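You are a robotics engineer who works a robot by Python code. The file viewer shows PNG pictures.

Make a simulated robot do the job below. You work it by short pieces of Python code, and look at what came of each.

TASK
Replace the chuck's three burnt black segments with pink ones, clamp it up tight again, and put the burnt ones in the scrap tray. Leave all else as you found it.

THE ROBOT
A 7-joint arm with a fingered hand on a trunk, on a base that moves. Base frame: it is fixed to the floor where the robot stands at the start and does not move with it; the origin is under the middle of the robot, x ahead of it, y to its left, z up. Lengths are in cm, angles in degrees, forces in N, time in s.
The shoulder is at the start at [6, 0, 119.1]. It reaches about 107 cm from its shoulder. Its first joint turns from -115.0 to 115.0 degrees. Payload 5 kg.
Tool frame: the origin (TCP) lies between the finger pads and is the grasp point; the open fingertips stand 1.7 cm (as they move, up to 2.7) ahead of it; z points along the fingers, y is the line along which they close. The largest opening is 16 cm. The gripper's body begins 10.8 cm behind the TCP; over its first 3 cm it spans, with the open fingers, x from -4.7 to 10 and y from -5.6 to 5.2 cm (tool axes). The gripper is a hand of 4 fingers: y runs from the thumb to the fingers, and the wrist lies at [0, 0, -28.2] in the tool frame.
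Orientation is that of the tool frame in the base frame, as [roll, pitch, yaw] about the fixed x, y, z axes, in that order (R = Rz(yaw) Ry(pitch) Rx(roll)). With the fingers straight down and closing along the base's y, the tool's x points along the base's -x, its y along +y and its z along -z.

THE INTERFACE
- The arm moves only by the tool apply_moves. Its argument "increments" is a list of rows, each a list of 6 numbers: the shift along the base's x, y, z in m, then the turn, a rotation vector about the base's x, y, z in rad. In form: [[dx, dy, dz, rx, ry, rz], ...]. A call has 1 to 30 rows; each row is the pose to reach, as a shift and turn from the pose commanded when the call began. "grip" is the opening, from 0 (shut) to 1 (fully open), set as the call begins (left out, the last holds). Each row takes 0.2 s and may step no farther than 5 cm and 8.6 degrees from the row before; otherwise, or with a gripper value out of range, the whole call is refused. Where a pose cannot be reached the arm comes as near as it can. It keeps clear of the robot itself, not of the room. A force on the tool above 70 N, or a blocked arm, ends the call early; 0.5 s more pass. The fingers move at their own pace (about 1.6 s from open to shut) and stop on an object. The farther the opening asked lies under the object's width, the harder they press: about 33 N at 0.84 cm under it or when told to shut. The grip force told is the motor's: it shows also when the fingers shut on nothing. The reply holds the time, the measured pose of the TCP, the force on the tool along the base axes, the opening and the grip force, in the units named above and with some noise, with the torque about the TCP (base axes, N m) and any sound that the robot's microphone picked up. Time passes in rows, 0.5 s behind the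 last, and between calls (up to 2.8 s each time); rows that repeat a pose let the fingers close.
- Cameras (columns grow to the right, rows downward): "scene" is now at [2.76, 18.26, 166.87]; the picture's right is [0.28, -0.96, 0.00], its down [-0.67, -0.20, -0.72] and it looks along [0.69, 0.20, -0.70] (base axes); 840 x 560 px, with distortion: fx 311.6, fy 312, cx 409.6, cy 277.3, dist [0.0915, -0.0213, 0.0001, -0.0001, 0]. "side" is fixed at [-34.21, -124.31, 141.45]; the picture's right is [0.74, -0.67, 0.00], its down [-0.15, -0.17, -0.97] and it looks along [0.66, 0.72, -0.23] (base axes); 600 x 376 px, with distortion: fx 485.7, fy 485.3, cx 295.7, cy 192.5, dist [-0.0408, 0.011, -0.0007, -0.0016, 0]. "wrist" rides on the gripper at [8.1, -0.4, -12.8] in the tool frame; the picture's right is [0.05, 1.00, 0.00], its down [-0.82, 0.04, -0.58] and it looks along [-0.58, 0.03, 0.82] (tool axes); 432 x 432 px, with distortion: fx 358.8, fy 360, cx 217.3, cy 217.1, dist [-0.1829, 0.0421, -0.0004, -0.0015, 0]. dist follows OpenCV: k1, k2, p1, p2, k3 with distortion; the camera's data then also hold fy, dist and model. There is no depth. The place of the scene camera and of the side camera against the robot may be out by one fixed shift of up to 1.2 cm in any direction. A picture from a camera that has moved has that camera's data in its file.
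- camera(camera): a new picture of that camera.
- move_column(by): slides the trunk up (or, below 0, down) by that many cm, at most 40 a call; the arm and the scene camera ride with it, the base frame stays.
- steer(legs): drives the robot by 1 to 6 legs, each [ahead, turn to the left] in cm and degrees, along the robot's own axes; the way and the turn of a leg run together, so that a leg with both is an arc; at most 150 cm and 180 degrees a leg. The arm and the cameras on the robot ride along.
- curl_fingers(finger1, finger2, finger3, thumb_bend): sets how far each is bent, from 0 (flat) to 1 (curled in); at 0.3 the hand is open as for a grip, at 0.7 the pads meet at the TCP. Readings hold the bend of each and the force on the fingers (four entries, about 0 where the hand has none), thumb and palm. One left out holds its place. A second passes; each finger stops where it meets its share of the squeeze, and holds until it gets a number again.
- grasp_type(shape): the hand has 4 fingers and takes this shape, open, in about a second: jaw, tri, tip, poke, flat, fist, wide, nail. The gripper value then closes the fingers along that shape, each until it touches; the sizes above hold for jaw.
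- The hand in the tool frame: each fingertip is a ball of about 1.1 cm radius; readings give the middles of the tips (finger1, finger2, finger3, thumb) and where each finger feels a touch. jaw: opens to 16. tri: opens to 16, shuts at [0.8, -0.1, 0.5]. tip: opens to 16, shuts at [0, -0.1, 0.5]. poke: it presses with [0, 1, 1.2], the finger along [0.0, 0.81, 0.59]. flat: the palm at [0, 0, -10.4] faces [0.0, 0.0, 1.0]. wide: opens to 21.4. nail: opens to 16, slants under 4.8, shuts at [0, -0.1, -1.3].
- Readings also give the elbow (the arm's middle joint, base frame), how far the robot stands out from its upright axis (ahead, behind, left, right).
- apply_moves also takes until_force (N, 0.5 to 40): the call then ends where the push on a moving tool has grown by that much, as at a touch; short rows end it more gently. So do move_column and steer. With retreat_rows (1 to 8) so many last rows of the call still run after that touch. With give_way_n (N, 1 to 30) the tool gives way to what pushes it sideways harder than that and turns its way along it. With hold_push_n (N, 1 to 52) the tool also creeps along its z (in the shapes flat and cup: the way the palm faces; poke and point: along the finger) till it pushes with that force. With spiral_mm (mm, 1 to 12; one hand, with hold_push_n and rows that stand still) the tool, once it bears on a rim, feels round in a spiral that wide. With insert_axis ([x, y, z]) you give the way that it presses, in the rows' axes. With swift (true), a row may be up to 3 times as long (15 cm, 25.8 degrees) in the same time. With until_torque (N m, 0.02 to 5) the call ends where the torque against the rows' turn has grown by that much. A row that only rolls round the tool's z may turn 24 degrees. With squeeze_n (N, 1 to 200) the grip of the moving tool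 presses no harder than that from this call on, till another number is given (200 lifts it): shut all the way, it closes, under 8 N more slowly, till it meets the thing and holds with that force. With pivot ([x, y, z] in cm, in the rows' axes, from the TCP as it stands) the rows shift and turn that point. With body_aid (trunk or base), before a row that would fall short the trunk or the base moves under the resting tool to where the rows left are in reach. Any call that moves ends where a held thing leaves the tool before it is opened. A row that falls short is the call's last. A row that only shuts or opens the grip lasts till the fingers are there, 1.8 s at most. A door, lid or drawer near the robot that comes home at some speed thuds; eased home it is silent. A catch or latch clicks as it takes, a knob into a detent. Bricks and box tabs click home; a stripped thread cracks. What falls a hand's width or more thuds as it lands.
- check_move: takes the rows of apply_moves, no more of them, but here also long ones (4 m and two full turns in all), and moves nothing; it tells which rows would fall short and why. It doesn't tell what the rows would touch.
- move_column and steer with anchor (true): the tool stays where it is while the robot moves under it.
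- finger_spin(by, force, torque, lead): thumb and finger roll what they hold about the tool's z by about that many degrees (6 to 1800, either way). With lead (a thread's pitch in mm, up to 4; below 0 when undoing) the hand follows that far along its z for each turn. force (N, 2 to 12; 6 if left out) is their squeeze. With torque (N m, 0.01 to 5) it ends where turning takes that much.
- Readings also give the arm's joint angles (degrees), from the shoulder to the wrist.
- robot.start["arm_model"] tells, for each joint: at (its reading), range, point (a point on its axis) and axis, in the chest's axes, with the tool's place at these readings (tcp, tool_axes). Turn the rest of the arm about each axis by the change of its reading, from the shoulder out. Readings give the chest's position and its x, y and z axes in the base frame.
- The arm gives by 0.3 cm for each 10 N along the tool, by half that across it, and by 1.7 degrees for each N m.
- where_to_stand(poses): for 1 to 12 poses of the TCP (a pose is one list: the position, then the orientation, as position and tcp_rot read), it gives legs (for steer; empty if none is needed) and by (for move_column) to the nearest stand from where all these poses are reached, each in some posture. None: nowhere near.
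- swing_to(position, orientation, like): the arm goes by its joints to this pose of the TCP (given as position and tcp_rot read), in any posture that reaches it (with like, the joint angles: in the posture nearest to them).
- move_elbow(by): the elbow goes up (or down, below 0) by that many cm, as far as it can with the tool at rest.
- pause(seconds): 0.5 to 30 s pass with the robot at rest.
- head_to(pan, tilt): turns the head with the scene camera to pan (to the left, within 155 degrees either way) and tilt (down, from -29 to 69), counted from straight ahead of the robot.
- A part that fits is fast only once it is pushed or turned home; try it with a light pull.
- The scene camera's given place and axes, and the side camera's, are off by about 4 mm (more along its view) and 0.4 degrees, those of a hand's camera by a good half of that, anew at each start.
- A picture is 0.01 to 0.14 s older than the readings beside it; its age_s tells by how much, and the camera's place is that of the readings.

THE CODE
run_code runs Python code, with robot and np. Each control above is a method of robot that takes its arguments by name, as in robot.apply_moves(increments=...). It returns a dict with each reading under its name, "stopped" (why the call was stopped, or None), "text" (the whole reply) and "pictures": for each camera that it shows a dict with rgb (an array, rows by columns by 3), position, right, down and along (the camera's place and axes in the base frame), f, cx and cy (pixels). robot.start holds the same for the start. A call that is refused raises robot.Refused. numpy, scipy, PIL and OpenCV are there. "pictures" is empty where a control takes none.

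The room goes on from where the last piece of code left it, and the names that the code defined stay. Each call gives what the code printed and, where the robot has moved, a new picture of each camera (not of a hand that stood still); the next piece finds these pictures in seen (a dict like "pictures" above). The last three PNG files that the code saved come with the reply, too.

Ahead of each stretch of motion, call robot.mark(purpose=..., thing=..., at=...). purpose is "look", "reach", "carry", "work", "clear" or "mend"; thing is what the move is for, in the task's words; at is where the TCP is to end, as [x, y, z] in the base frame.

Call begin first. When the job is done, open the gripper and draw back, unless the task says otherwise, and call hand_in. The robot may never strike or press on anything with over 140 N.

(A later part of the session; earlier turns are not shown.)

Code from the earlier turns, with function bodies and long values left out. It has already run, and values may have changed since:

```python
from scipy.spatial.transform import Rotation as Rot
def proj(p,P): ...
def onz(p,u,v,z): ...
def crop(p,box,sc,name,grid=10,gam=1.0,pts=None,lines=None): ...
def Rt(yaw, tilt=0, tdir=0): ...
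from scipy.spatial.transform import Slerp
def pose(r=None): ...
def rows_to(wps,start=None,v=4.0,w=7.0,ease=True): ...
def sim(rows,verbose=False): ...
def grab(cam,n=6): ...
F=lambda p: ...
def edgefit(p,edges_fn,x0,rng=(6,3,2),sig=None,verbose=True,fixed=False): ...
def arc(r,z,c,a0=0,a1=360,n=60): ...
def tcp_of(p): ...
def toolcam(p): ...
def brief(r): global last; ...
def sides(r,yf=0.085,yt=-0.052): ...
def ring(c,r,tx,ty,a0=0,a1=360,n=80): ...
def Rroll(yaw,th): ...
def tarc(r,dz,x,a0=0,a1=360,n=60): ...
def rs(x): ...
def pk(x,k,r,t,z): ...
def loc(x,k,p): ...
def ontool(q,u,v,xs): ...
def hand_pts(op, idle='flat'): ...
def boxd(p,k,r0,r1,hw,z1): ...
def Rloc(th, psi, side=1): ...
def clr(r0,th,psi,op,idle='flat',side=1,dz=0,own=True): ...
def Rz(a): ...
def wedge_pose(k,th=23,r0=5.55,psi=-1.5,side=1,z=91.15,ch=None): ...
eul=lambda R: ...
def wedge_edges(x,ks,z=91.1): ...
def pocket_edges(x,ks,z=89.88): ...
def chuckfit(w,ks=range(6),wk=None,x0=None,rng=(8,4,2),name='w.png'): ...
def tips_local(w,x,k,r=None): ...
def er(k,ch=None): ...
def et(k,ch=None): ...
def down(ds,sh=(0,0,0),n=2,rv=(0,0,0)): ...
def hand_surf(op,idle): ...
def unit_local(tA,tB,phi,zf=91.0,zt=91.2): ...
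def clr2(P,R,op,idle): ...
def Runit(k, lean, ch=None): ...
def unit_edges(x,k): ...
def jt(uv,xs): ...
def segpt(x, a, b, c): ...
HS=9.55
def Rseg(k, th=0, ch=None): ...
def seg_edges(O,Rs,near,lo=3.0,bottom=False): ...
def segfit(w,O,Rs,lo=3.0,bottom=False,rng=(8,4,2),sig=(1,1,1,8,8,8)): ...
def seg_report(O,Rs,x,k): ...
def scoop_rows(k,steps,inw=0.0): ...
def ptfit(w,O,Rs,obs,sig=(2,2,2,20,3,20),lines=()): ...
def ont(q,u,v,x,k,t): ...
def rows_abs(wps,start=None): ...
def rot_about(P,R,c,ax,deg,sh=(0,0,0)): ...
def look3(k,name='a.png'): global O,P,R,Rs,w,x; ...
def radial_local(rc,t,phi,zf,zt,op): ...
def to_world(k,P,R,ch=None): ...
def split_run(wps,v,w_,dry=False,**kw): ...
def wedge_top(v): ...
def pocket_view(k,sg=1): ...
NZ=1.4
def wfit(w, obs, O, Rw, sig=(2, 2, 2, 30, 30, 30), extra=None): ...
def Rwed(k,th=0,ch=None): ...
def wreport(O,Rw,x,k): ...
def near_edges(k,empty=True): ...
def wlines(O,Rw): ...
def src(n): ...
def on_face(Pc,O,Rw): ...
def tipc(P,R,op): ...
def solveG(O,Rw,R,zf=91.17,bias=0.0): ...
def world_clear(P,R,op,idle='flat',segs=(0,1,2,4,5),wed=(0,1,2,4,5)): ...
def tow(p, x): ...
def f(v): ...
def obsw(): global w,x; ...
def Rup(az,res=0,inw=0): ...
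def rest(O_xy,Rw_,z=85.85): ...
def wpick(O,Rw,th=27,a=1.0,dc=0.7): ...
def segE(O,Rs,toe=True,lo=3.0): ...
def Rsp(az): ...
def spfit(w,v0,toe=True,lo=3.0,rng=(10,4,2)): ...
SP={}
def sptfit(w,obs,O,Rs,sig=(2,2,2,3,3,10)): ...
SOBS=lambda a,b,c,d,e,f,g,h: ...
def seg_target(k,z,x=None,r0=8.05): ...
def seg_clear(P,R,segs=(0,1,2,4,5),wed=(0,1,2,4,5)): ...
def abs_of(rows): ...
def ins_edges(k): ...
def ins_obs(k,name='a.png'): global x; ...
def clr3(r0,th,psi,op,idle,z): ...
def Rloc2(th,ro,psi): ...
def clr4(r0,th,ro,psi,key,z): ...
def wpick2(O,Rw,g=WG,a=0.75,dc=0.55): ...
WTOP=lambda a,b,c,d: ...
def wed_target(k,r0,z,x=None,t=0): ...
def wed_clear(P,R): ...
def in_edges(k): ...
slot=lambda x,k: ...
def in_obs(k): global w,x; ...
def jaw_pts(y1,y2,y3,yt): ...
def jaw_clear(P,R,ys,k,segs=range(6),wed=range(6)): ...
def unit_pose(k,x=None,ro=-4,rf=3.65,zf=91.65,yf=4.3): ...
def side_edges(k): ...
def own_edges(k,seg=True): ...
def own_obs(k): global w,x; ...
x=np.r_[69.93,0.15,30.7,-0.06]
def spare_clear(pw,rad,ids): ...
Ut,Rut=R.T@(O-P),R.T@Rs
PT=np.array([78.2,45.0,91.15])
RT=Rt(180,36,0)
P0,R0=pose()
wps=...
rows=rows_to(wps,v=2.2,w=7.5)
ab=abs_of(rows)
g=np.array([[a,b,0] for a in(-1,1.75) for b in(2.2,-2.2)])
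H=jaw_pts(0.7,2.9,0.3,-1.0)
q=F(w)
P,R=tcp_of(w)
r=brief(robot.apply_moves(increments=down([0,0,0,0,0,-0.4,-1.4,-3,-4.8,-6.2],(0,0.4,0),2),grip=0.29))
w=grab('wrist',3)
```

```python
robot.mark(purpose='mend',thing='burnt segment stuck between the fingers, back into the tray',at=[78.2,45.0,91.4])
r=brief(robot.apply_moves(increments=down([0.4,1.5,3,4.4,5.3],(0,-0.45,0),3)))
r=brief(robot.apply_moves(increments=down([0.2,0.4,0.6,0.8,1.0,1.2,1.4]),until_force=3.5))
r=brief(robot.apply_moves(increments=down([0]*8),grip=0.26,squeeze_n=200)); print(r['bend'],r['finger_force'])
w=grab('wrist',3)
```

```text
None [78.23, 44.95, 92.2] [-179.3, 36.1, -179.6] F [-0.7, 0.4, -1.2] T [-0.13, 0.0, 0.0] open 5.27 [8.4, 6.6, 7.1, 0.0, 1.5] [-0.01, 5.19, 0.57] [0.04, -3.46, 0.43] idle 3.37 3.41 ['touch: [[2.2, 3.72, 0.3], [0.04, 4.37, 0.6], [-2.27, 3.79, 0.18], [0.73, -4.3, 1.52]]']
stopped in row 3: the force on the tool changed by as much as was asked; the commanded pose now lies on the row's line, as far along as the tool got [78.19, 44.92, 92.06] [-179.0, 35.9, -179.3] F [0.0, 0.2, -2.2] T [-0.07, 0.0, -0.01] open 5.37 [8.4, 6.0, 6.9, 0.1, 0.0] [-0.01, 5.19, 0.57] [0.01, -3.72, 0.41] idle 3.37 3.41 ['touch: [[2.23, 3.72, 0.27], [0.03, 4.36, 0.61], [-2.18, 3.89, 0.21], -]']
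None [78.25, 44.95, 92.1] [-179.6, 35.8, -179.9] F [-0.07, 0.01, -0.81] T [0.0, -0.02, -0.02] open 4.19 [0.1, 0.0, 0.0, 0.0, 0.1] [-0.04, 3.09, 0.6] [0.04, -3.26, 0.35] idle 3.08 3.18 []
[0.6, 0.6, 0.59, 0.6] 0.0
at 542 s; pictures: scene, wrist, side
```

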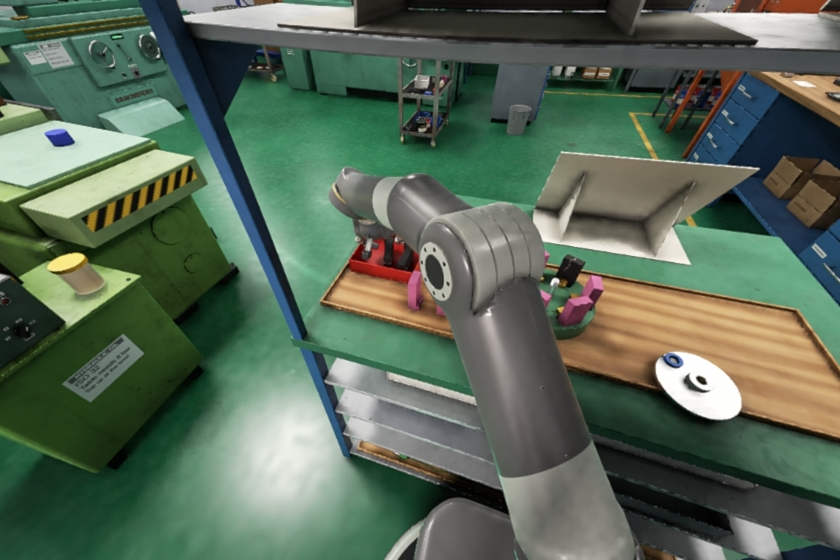

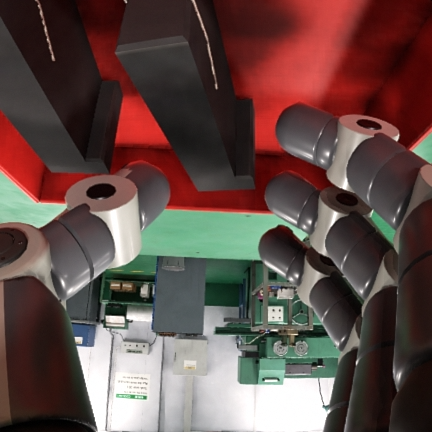

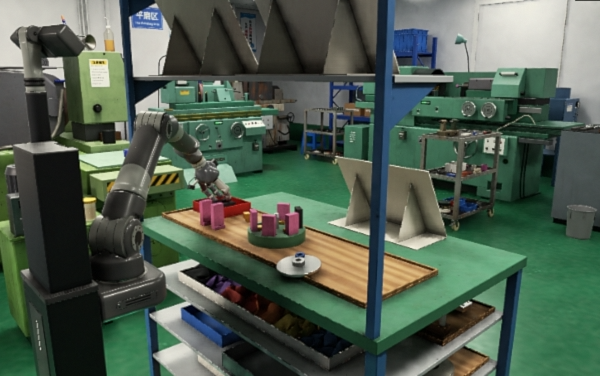

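```python
robot.mark(purpose='clear',thing='left burnt segment in the scrap tray',at=[75,41,100.0])
P0,R0=pose(); RS=Rt(91.3); PSP=np.array([SP[2][0],SP[2][1],94.45]); sl=Slerp([0,1],Rot.from_matrix([R0,RS]))
rows=rows_to([(P0+[0,0,4.5],R0),(np.array([75,40.5,100.3]),sl(.35).as_matrix())],v=2.2,w=7)
r=brief(robot.apply_moves(increments=rows))
robot.mark(purpose='reach',thing='second pink spare segment',at=[float(a) for a in PSP])
r=brief(robot.grasp_type(shape='tip'))
P0,R0=pose(); sl=Slerp([0,1],Rot.from_matrix([R0,RS]))
rows=rows_to([(np.array([64,28,100.6]),sl(.85).as_matrix()),(PSP+[0,0,4.6],RS)],v=2.4,w=7); sim(rows)
r=brief(robot.apply_moves(increments=rows+[rows[-1]],grip=0.37)); print(r['joint angles'])
w=grab('wrist',5); q=F(w)
def segB(O,Rs,lo=5.0,bottom=False):
    p=lambda a,b,c:O+Rs@np.array([a,b,c])
    E=[(p(1,2.2,HS),p(1,-2.2,HS)),(p(-1,2.2,HS),p(-1,-2.2,HS))]+[(p(1,b,HS),p(-1,b,HS)) for b in(2.2,-2.2)]+[(p(-1,b,lo),p(-1,b,HS)) for b in(2.2,-2.2)]
    return E+([(p(-1,2.2,0),p(-1,-2.2,0))] if bottom else [])
v=edgefit(w,lambda v:segB(v[:3],Rsp(v[3])),np.r_[SP[2][:2],85.85,-88.7],rng=(12,4,2),sig=[2,2,.3,10])
crop(w,(100,0,340,280),3.5,'a.png',grid=20,gam=.8,lines=[proj(q,np.array(e)) for e in segB(v[:3],Rsp(v[3]))])
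```

```text
None [74.92, 40.59, 100.16] [172.9, 23.8, 146.4] F [0.0, -0.5, 0.1] T [0.0, -0.04, 0.01] open 4.19 [0.0, 0.0, 0.0, 0.0, 0.1] [-0.04, 3.09, 0.6] [0.04, -3.26, 0.35] idle 3.08 3.18 []
None [74.95, 40.63, 100.13] [172.9, 23.8, 146.4] F [0.8, -0.1, -0.2] T [0.02, 0.02, -0.02] open 16.0 [0.1, 0.0, 0.0, 0.0, 0.0] [0.0, 9.01, 0.74] [0.05, -8.78, 0.59] idle 12.13 12.17 []
n 12 end q [-29.  18.  -2.  89. -25.  87.   0.] max err 0.0 min shelf gap 4.5
None [61.64, 24.8, 99.2] [180.0, 0.3, 91.0] F [0.4, -0.3, 0.7] T [0.02, 0.02, -0.04] open 5.95 [0.1, 0.1, 0.0, 0.1, 0.0] [0.05, 4.07, 0.65] [0.03, -4.26, 0.4] idle 12.42 12.38 []
[-28.6, 17.5, -1.7, 89.3, -25.0, 86.9, 0.5]
edgefit [ 61.693  24.728  85.881 -90.871] n 48 / 48 med 0.25
at 548 s; pictures: scene, wrist, side, a.png
```

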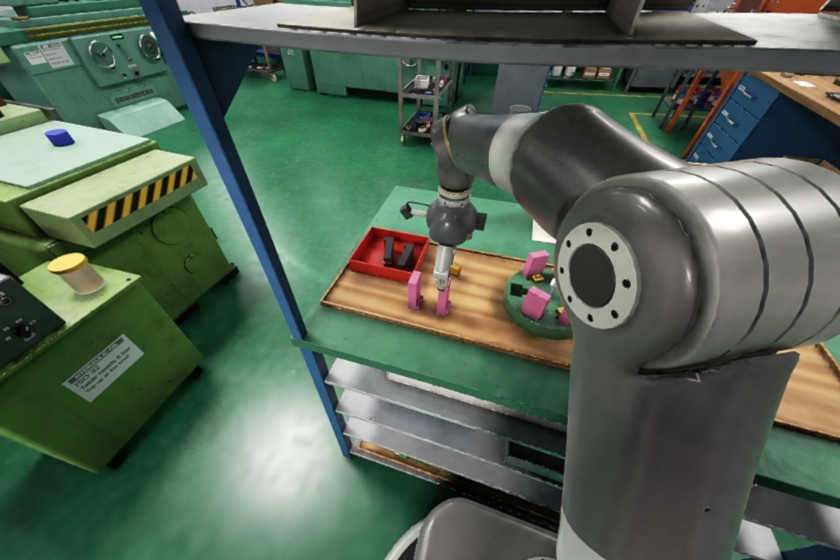

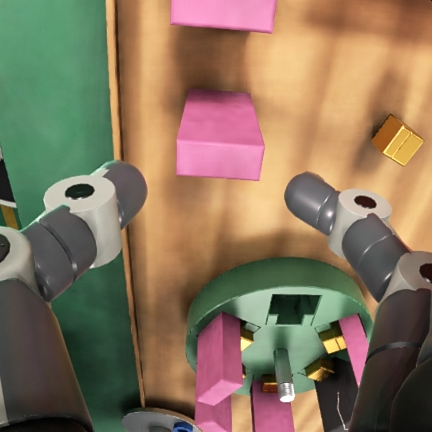

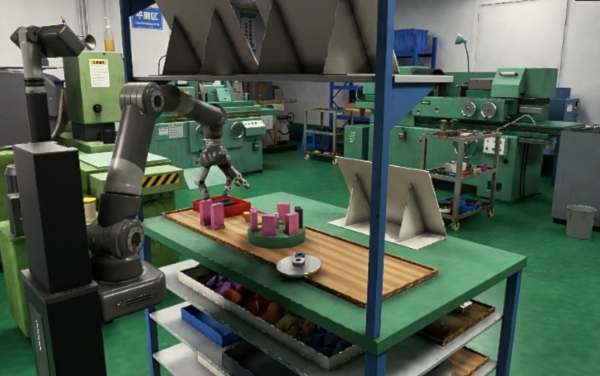

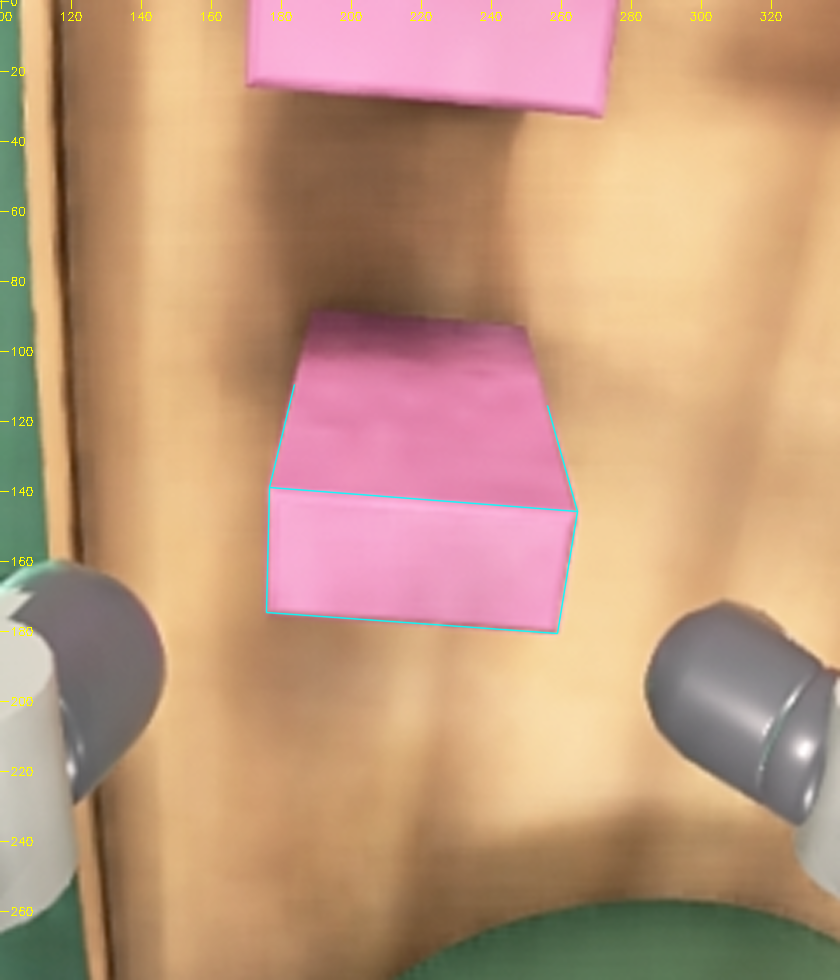

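```python
wS2=w; P,R=tcp_of(w); O,Rs=v[:3],Rsp(v[3])
tgt=O+Rs@[0.05,0,HS-1.6]-R@np.array([0,-0.03,0.5]); d=tgt-P; h=-d[2]; print(d)
r=brief(robot.apply_moves(increments=down([0.3,1.1,2.2,3.3,h-.5,h-.1,h],np.r_[d[:2],0],2,(0,0,np.radians(-1.3))),grip=0.34))
w=grab('wrist',3); P,R=tcp_of(w); v=edgefit(w,lambda v:segB(v[:3],Rsp(v[3]),1.0,True),v,rng=(6,3,2),sig=[2,2,.3,10])
c=R.T@(v[:3]+[0,0,HS]-P); print('top centre in tool',c.round(2)); d=R@np.array([c[0]-0.05,c[1]+0.03,0]); d[2]=0
if np.linalg.norm(d)<0.5:
    r=brief(robot.apply_moves(increments=down([0]*7,d,1),grip=0.0,squeeze_n=20)); print(r['fingertips'])
w=grab('wrist',4); P,R=tcp_of(w); v=edgefit(w,lambda v:segB(v[:3],Rsp(v[3]),1.0,True),v,rng=(6,3,2),sig=[2,2,.3,10])
St,Rst=R.T@(v[:3]-P),R.T@Rsp(v[3]); print(St.round(2),Rst.round(3))
crop(w,(100,40,340,300),3.5,'a.png',grid=20,gam=.8,lines=[proj(F(w),np.array(e)) for e in segB(v[:3],Rsp(v[3]),1.0,True)])
crop(wS2,(360,100,432,175),12,'b.png',grid=10,gam=.8)
```

```text
[ 0.217 -0.163 -4.788]
None [61.86, 24.73, 94.48] [180.0, 0.2, 89.9] F [0.0, 0.0, -1.2] T [0.03, 0.0, -0.02] open 5.48 [0.0, 0.0, 0.0, 0.1, 0.0] [0.03, 3.74, 0.6] [0.01, -3.96, 0.38] idle 12.6 12.48 []
edgefit [ 61.743  24.535  85.755 -90.921] n 52 / 56 med 0.41
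top centre in tool [-0.18  0.01 -0.96]
None [61.93, 24.45, 94.34] [180.0, 0.2, 89.9] F [-0.66, 0.06, -0.19] T [0.0, 0.01, -0.06] open 3.95 [0.1, 17.5, 0.1, 0.1, 17.9] [0.07, 2.78, 0.63] [-0.06, -3.29, 0.4] idle 10.19 10.69 ['touch: [-, [0.02, 2.05, 0.56], -, [-0.05, -2.35, 0.4]]']
[[3.01, 10.19, 0.04], [0.07, 2.78, 0.63], [-3.03, 10.69, -0.16], [-0.06, -3.29, 0.4]]
edgefit [ 61.769  24.541  85.649 -90.801] n 48 / 56 med 0.35
[0.04 0.04 8.59] [[-1.    -0.011 -0.004]
 [-0.011  1.     0.   ]
 [ 0.004  0.    -1.   ]]
at 552 s; pictures: scene, wrist, side, a.png, b.png
```

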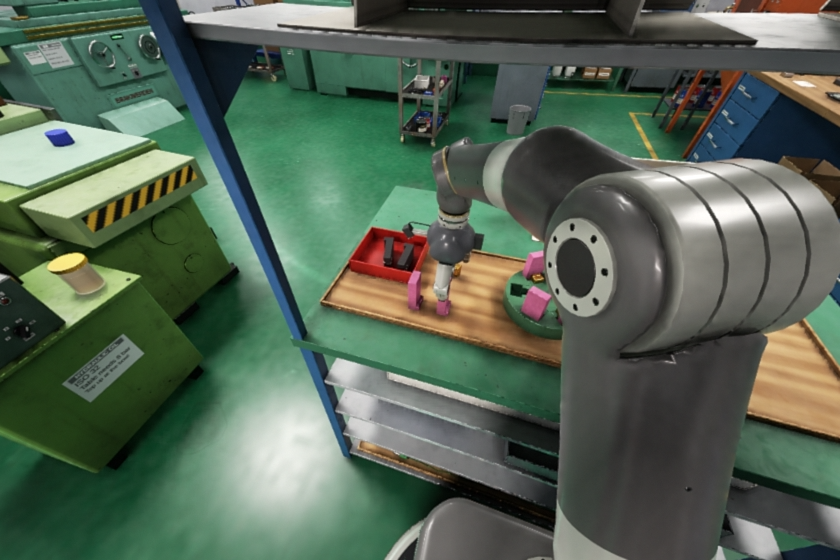

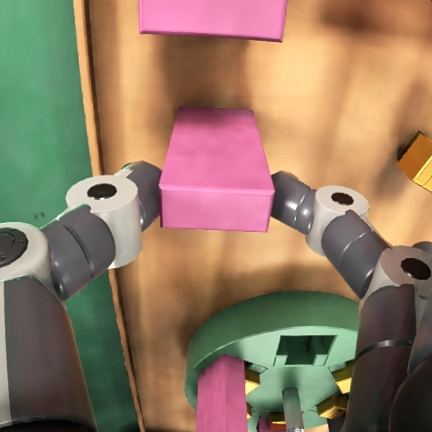

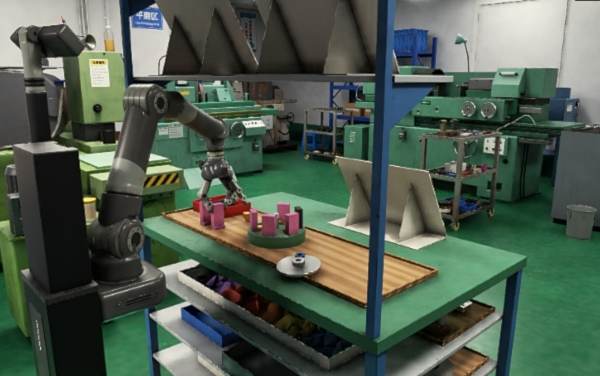

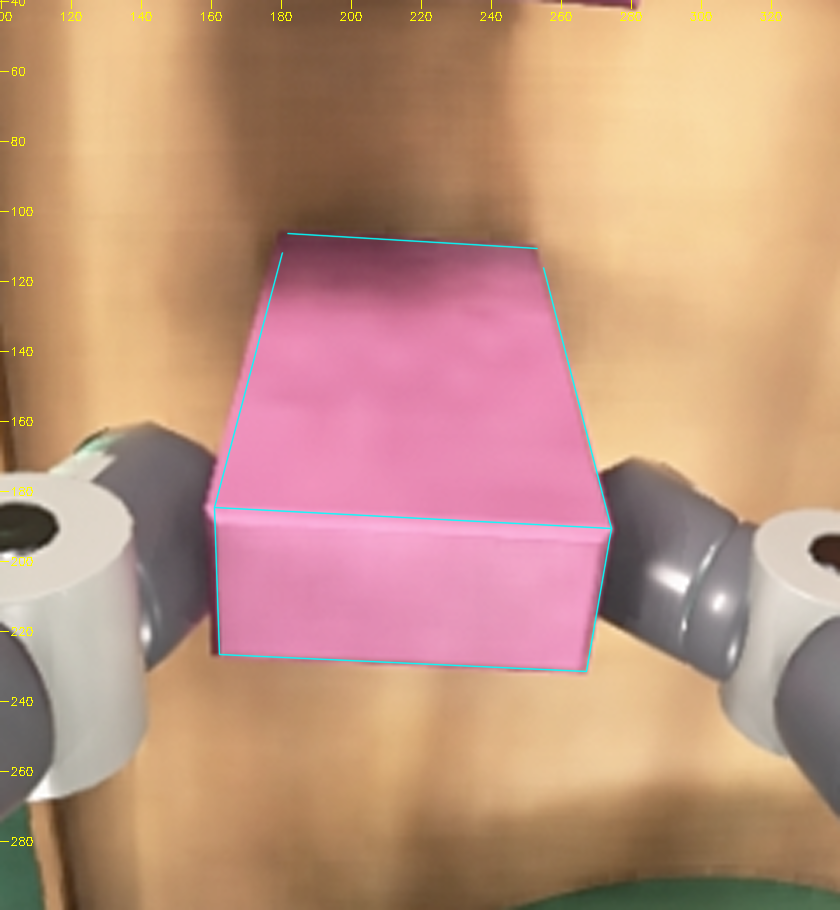

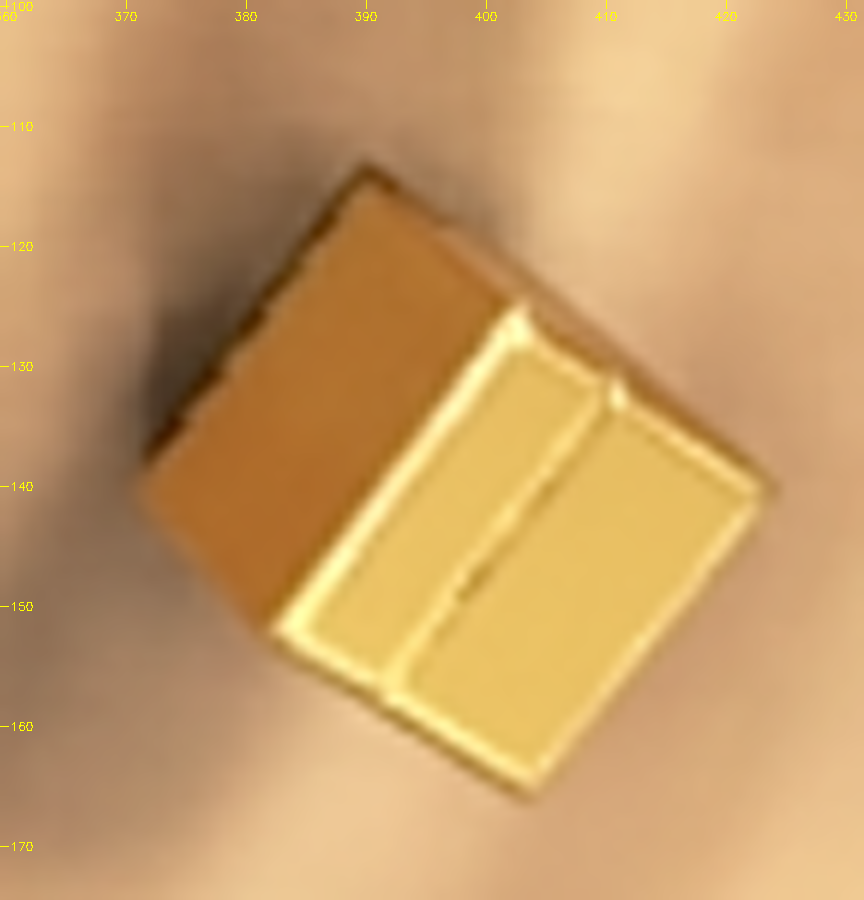

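```python
O,Rw=wfit(wS2,WTOP((424.3,140.3),(403.7,166.5),(403,125),(381.7,152.7))+[((2.27,-1.2,NZ),(390,112.7)),((2.27,1.2,NZ),(370.5,140.3))],np.array([75.8,23.4,85.85]),Rup(160),sig=(2,2,.15,.1,.1,15)); OK1,azK1=O,np.degrees(np.arctan2(Rw[1,0],Rw[0,0])); print(OK1,azK1)
BOBS=lambda a,b,c,d,e,f:[((-1,-2.2,HS),a),((-1,2.2,HS),b),((1,-2.2,HS),c),((1,2.2,HS),d),((-1,-2.2,0),e),((-1,2.2,0),f)]
O,Rs=sptfit(w,BOBS((158.5,184.7),(274.3,190.3),(160,227),(268,231.5),(179.3,106),(253,110.3)),np.r_[v[:2],85.8],Rsp(-90.8),sig=(2,2,.3,.5,.5,10))
St,Rst=R.T@(O-P),R.T@Rs; print(St.round(2),Rst.round(3))
CH=np.array([69.98,0.22,30.6])
PT,RT=seg_target(1,90.7); print(PT,eul(RT))
P0,R0=pose()
wps=[(P0+[0,0,1.5],R0),(np.array([64,22.5,99.0]),R0),(np.array([68.8,15,99.8]),RT),(PT+[0,1.5,0.4],RT),(PT,RT)]
rows=rows_to(wps,v=2.0,w=7.5); sim(rows); ab=abs_of(rows)
sc_=np.min([seg_clear(*a,segs=(0,2,3,4,5),wed=(0,2,3,4,5)) for a in ab],0); cs=[world_clear(*a,4.2,'sq',segs=(0,2,3,4,5)) for a in ab]; mins={k:float(min(c[k] for c in cs)) for k in cs[0]}; print(sc_,mins)
if sc_.min()>0.6 and min(mins.values())>0.6:
    robot.mark(purpose='carry',thing='second pink segment into the left pocket',at=[float(PT[0]),float(PT[1]),96.0])
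    r=brief(robot.apply_moves(increments=rows+[rows[-1]])); print(r['joint angles'])
    w=grab('wrist',5); q=F(w); P,R=tcp_of(w)
    def out_edges(k):
        def fn(x):
            z=89.88+x[3]; ks=[(k-1)%6,(k+1)%6]; a=x[2]+60*k
            return wedge_edges(x,[(k+2)%6,(k-2)%6],91.1+x[3])+pocket_edges(x,[(k+2)%6,(k-2)%6],z)+[arc(10.15,z,x,a-40,a+40,30),(pk(x,k,9.2,-2.33,z),pk(x,k,9.2,2.33,z))]
        return fn
    crop(w,(0,0,432,432),2,'a.png',grid=20,gam=.8,lines=[proj(q,np.array(e)) for e in out_edges(1)(np.r_[CH,-.05])+segB(P+R@St,R@Rst,0,True)]); crop(w,(150,60,290,160),7,'b.png',grid=10,gam=.7)
```

```text
res [ 0.5 -0.2 -0.1 -0.1  0.1  0.   0.1  0.  -0.4  0.9 -0.3 -0.7]
[75.976 23.613 85.852] 156.83095450185024
res [ 0.  -0.1  0.1 -0.3  0.3  0.3 -0.6  0.4  0.7 -0.1 -0.5 -0.5]
[ 0.15 -0.03  8.34] [[-1.    -0.007  0.   ]
 [-0.007  1.     0.003]
 [-0.     0.003 -1.   ]]
[69.909  8.119 99.039] [179.8508985629029, -0.007762467752502989, 91.02624230416053]
n 13 end q [-13.  22.  -6.  83. -24.  89. -21.] max err 0.0 min shelf gap 4.3
[2.851 3.156 0.85 ] {'seg': 1.3, 'wed': 6.64, 'stud': 7.19, 'body': 7.5, 'board': 7.47, 'disc': 29.58}
None [69.81, 8.07, 98.99] [-179.9, -0.1, 90.9] F [-0.1, -0.6, -2.2] T [0.03, 0.0, -0.02] open 3.92 [0.0, 17.5, 0.0, 0.0, 17.7] [0.07, 2.78, 0.63] [-0.06, -3.29, 0.4] idle 9.41 9.53 ['touch: [-, [-0.04, 2.13, 0.6], -, [0.05, -2.31, 0.4]]']
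[-12.9, 22.0, -6.3, 83.3, -23.9, 89.2, -20.8]
at 555 s; pictures: scene, wrist, side, a.png, b.png
```

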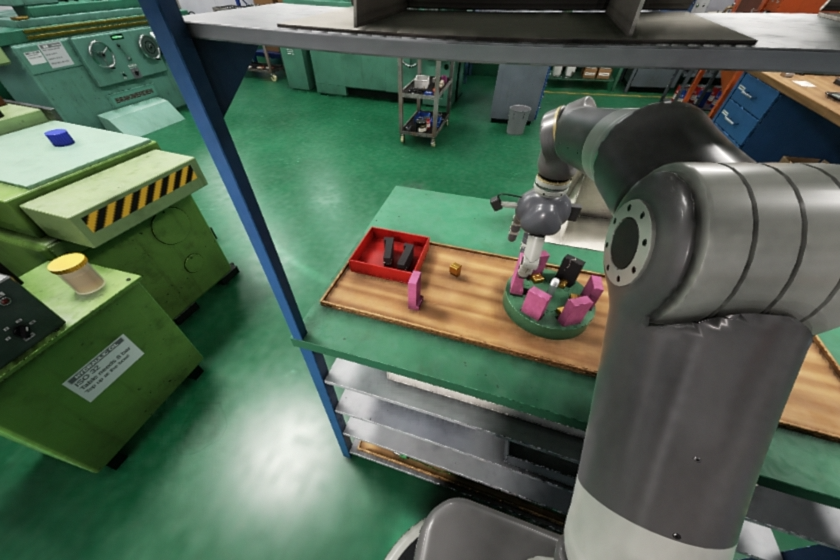

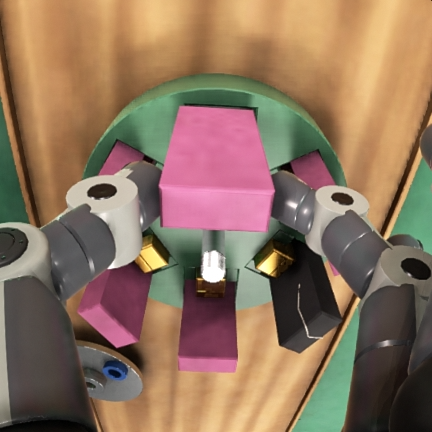

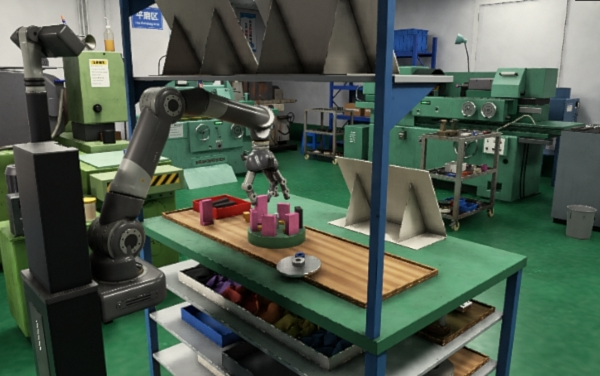

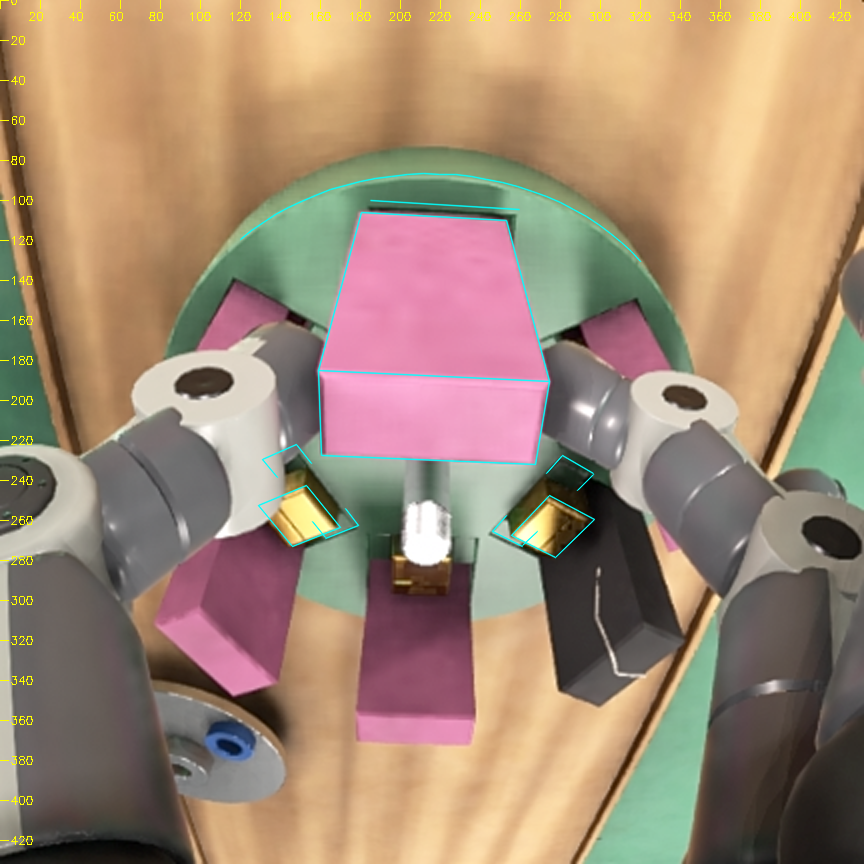

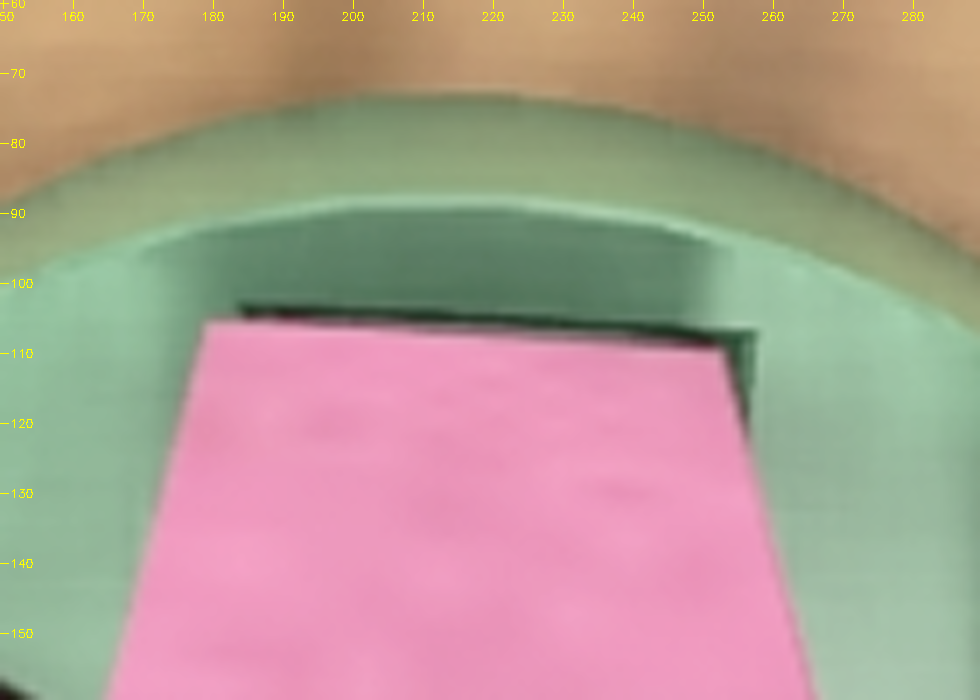

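```python
def out_ins(k,pc,sc2):
    global x
    q=F(w); P,R=tcp_of(w); zb=(P+R@St)[2]
    A_,B_=[onz(q,*uv,89.82) for uv in pc]; C_,D_=[onz(q,*uv,zb) for uv in sc2]
    u=lambda a,b:np.degrees(np.arctan2((b-a)@er(k),-(b-a)@et(k)))
    dm=(A_+B_-C_-D_)/2; print('foot z',zb.round(2),'widths',np.linalg.norm(B_-A_).round(2),np.linalg.norm(D_-C_).round(2),'pocket edge minus foot edge r,t',(dm@er(k)).round(2),(dm@et(k)).round(2),'yaws',u(A_,B_).round(1),u(C_,D_).round(1),'pocket r',loc(CH,k,(A_+B_)/2))
    return dm@er(k),dm@et(k),zb
dr,dt,zb=out_ins(1,[(183.5,102.7),(257.7,106.8)],[(179,105.5),(253,109.5)])
sh=(dr-0.13)*er(1)+dt*et(1); print(sh); h=zb-87.35
if np.linalg.norm(sh)<0.6:
    r=brief(robot.apply_moves(increments=down([0.1,0.3,0.5,0.7,0.9,1.15,1.5,1.95,2.4,2.8,h-.2,h,h+.2,h+.4],sh,2),until_force=6))
    w=grab('wrist',4); crop(w,(130,60,310,260),5,'b.png',grid=10,gam=.7); P,R=tcp_of(w); print((P+R@St).round(2))
```

```text
foot z 90.63 widths 4.66 4.49 pocket edge minus foot edge r,t -0.07 -0.29 yaws -0.0 -0.0 pocket r [ 9.01  0.08 89.82]
[ 0.292 -0.194 -0.   ]
stopped in row 14: the force on the tool changed by as much as was asked; the commanded pose now lies on the row's line, as far along as the tool got [70.2, 7.84, 95.8] [-180.0, 0.0, 90.9] F [0.1, 0.6, -0.7] T [-0.02, -0.02, -0.02] open 3.95 [0.1, 18.4, 0.1, 0.0, 18.5] [0.07, 2.78, 0.63] [-0.06, -3.29, 0.4] idle 9.41 9.53 ['touch: [-, [-0.02, 2.09, 0.67], -, [0.01, -2.23, 0.41]]']
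[69.89  8.11 87.4 ]
at 558 s; pictures: scene, wrist, side, b.png
```

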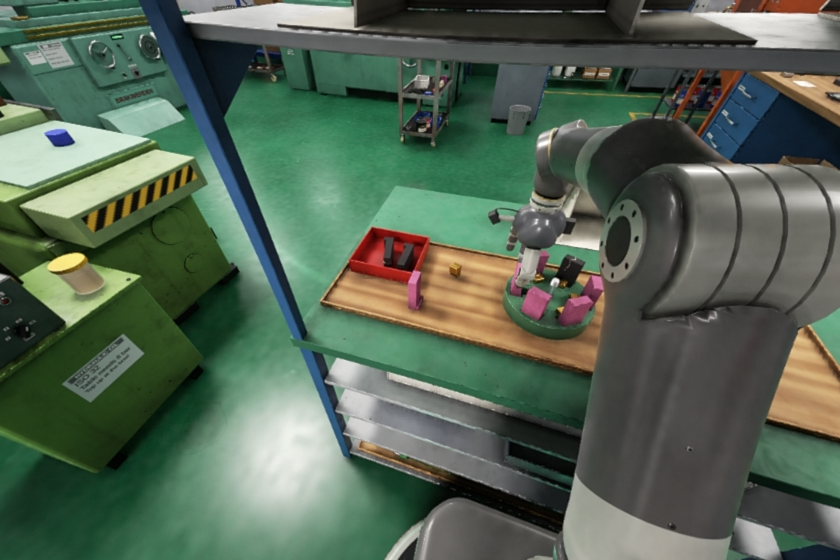

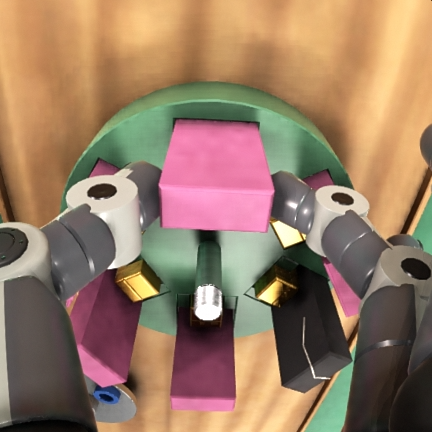

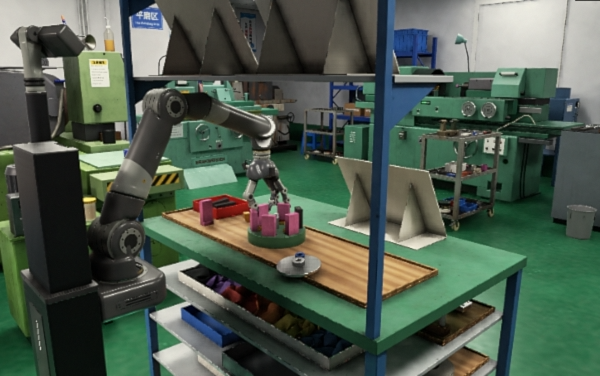

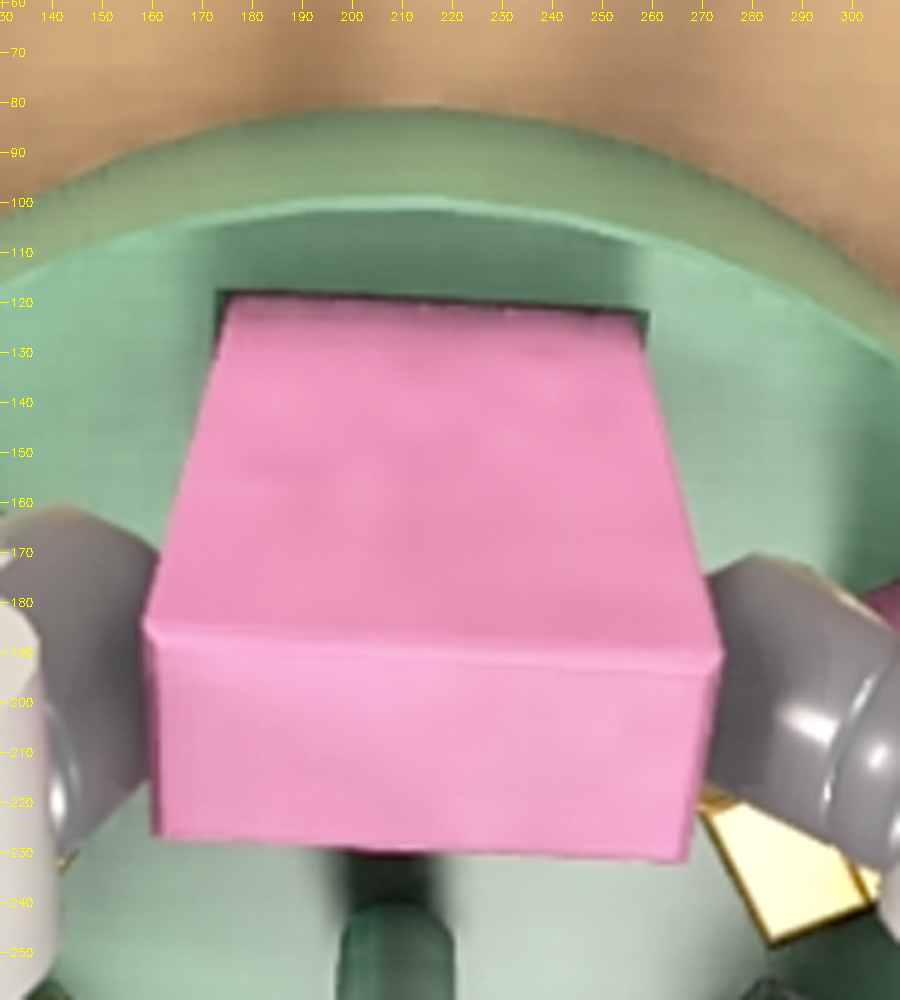

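```python
def extra_clear(P,R,op,idle='flat',ids=(1,)):
    H=hand_surf(op,idle); pw=H[:,:3]@R.T+P; rad=H[:,3]
    B=np.array([[a,b,c] for a in(-5,0,5) for b in(-5.6,0,5.2) for c in(-10.8,-13,-16.7)]+[[10,0,-12.8]])@R.T+P
    pw=np.vstack([pw,B]); rad=np.r_[rad,np.zeros(len(B))]
    d=np.c_[np.abs(pw[:,0]-75.8)-8.4,np.abs(pw[:,1]-42.8)-9.6,pw[:,2]-91.0]; tr=(np.linalg.norm(np.maximum(d,0),axis=1)+np.minimum(d.max(1),0)-rad).min()
    p=(B-[CH[0],CH[1],0])@Rz(CH[2]); bs=min(boxd(p,k,6.92,8.92,2.2,96.95).min() for k in range(6))
    return dict(tray=round(float(tr),2),spare=spare_clear(pw,rad,ids),palm=round(float(bs),2))
def path_mins(ab,op,idle='flat',ids=(1,),segs=range(6)):
    cs=[{**world_clear(*a,op,idle,segs=segs,wed=range(6)),**extra_clear(*a,op,idle,ids)} for a in ab]; return {k:float(min(c[k] for c in cs)) for k in cs[0]}
Pq,Rq=wpick2(np.r_[OK1[:2],85.85],Rup(azK1)); print(Pq,eul(Rq),path_mins([(Pq,Rq)],3.6),path_mins([(Pq,Rq)],1.9,'sq'))
P0,R0=pose()
robot.mark(purpose='clear',thing='second pink segment, seated',at=[float(P0[0]),float(P0[1]),99.5])
r=brief(robot.apply_moves(increments=down([0,0,0,-0.3,-1.2,-2.6,-3.7]),grip=0.33))
P0,R0=pose(); sl=Slerp([0,1],Rot.from_matrix([R0,Rq]))
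wps=[(np.array([71,13,101.0]),sl(.3).as_matrix()),(np.array([74,22,99]),sl(.8).as_matrix()),(Pq+[0,0,6],Rq),(Pq+[0,0,2.4],Rq)]
rows=rows_to(wps,v=2.3,w=7.5); sim(rows); mins=path_mins(abs_of(rows),3.6); print(mins)
if min(mins.values())>0.8:
    robot.mark(purpose='reach',thing='second brass wedge standing on the board',at=[float(a) for a in Pq])
    r=brief(robot.apply_moves(increments=rows+[rows[-1]],grip=0.225)); print(r['joint angles'])
    w=grab('wrist',5); q=F(w)
    crop(w,(140,100,300,260),6,'b.png',grid=10,gam=.7,lines=[proj(q,np.array(l)) for l in wlines(np.r_[OK1[:2],85.85],Rup(azK1))])
```

```text
[74.981 23.991 89.417] [177.4625923683223, -37.97273582293605, -27.607178535596844] {'seg': 2.32, 'wed': 4.66, 'stud': 10.44, 'body': 2.64, 'board': 1.92, 'disc': 33.86, 'tray': 1.26, 'spare': 2.23, 'palm': 12.71} {'seg': 4.26, 'wed': 6.46, 'stud': 12.63, 'body': 3.48, 'board': 0.56, 'disc': 36.4, 'tray': 1.39, 'spare': 2.23, 'palm': 12.71}
None [70.15, 7.88, 99.35] [-180.0, 0.0, 90.9] F [0.6, 1.2, -0.6] T [0.0, 0.01, 0.02] open 5.26 [0.0, 0.0, 0.0, 0.0, 0.1] [0.0, 3.59, 0.65] [0.01, -3.89, 0.43] idle 12.51 12.47 []
n 20 end q [-57.  31. -30.  93. -42.  52. 156.] max err 0.0 min shelf gap 3.6
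{'seg': 0.92, 'wed': 5.81, 'stud': 7.37, 'body': 4.1, 'board': 4.32, 'disc': 30.11, 'tray': 3.33, 'spare': 3.7, 'palm': 12.33}
None [75.05, 23.93, 91.91] [177.0, -38.3, -27.0] F [-0.4, 0.2, -0.2] T [0.02, 0.02, 0.01] open 3.65 [0.0, 0.0, 0.0, 0.1, 0.0] [0.05, 2.89, 0.59] [0.05, -3.01, 0.46] idle 12.38 12.14 []
[-56.4, 31.1, -28.2, 93.5, -43.2, 52.7, 156.4]
at 566 s; pictures: scene, wrist, side, b.png
```

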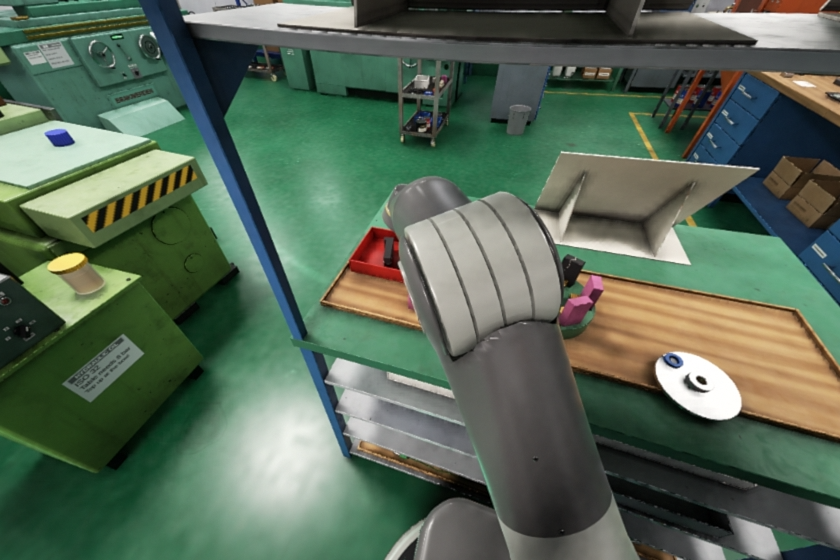

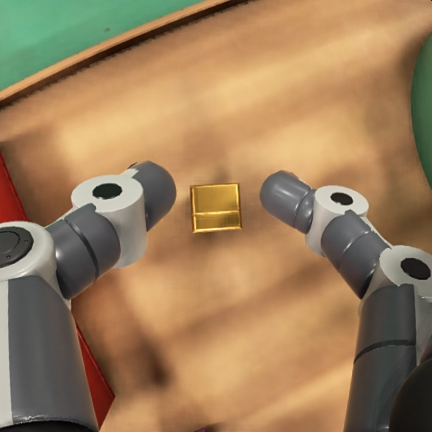

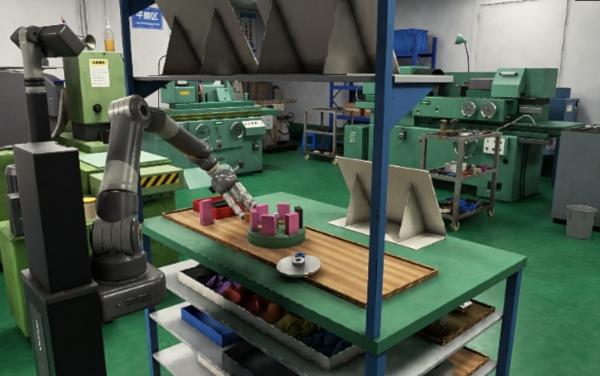

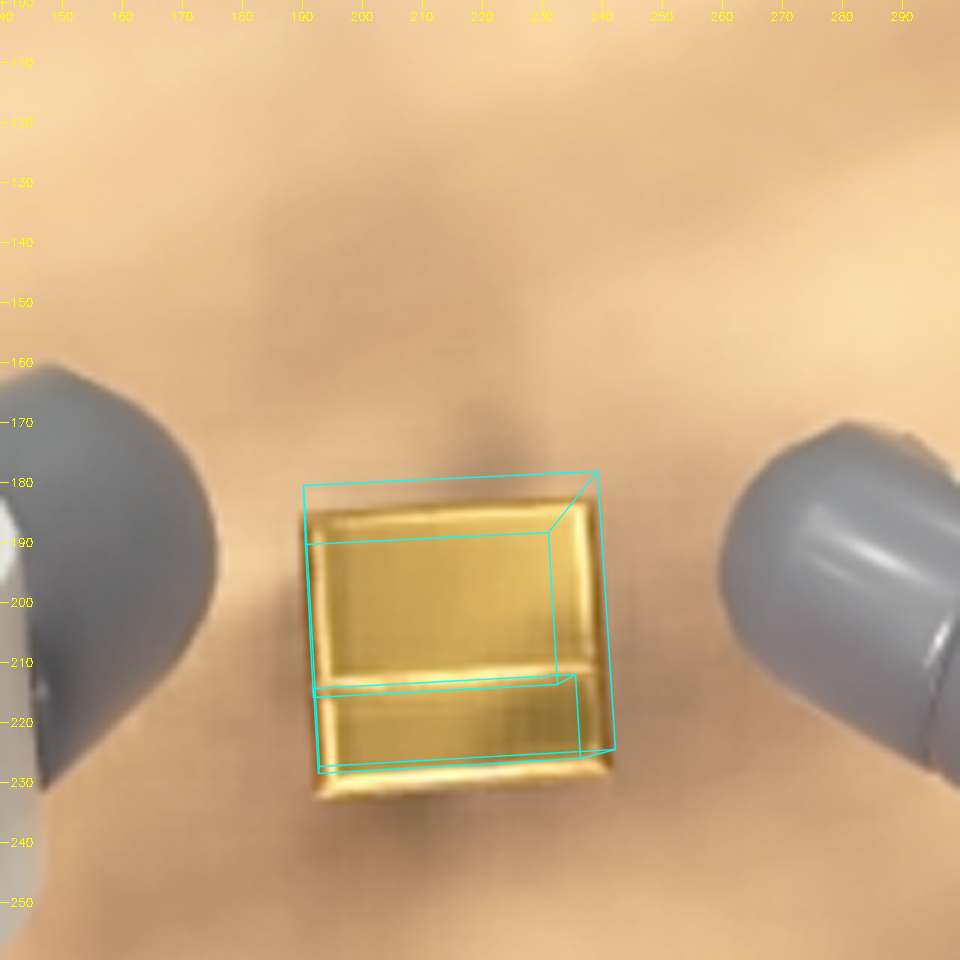

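```python
O,Rw=wfit(w,WTOP((189.5,184.8),(239,182.3),(192.3,233),(242,229.3)),np.r_[OK1[:2],85.85],Rup(azK1),sig=(2,2,.15,.1,.1,10)); print(O,np.degrees(np.arctan2(Rw[1,0],Rw[0,0])))
P,R=tcp_of(w); Pq,Rq=wpick2(O,Rw,dc=0.55); d=Pq-P; rv=Rot.from_matrix(Rq@R.T).as_rotvec(); h=-d[2]; print(d.round(2),np.degrees(rv).round(1))
Wt,Rwt=Rq.T@(O-Pq),Rq.T@Rw
def wed_path(k,mid):
    P0,R0=pose(); PI,RI=wed_target(k,4.62,88.5); sl=Slerp([0,1],Rot.from_matrix([R0,RI]))
    return [(np.array(p),sl(s_).as_matrix()) for p,s_ in mid]+[(wed_target(k,3.9,97.9)[0],RI),(wed_target(k,4.1,94.5)[0],RI),(wed_target(k,4.15,93.2)[0],RI)],(PI,RI)
wps,fin=wed_path(1,[((75,23.5,94),0),((74,20,99.5),.25),((71.5,11,102),.8)])
rows=rows_to(wps+[fin],v=2.0,w=6.5); sim(rows); ck=robot.check_move(increments=rows)['text']; print(ck)
if ck.startswith('every row'):
    r=brief(robot.apply_moves(increments=down([0.3,1.0,1.8,h-.1,h],np.r_[d[:2],0],2,rv)))
    r=brief(robot.apply_moves(increments=down([0]*7),grip=0.0,squeeze_n=8)); print(r['fingertips'])
    w=grab('wrist',5); q=F(w)
    crop(w,(140,100,300,260),6,'b.png',grid=10,gam=.7,lines=[proj(q,np.array(l)) for l in wlines(O,Rw)])
```

```text
res [ 0.1  0.5 -0.2  0.3  0.1 -0.6  0.  -0.1]
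[75.772 23.744 85.907] 157.13937923376918
[-0.28 -0.08 -2.32] [ 0.4  0.  -0.1]
n 20 end q [-47.  43. -41.  79. -38.  95. 170.] max err 0.0 min shelf gap 8.9
every row is in reach
fingertips at the last pose, as now bent (base frame): [[57.4, 5.7, 95.4], [66.9, 5.9, 91.6], [58.1, 10.3, 91.5], [72.8, 5.4, 91.5]]
None [74.86, 23.86, 89.45] [177.6, -37.8, -27.8] F [0.6, 0.5, 0.4] T [0.0, 0.0, 0.0] open 3.65 [0.1, 0.1, 0.0, 0.0, 0.1] [0.05, 2.89, 0.59] [0.05, -3.01, 0.46] idle 12.38 12.14 []
None [74.64, 24.0, 89.48] [177.4, -37.9, -27.7] F [0.12, 0.18, 0.04] T [-0.02, 0.03, 0.0] open 2.06 [0.0, 7.1, 0.0, 0.0, 7.3] [0.01, 1.84, 0.55] [-0.06, -2.34, 0.43] idle 9.37 10.0 ['touch: [-, [0.03, 1.08, 0.43], -, [0.13, -1.37, 0.45]]']
[[2.97, 9.37, 0.33], [0.01, 1.84, 0.55], [-3.12, 10.0, 0.29], [-0.06, -2.34, 0.43]]
at 570 s; pictures: scene, wrist, side, b.png
```

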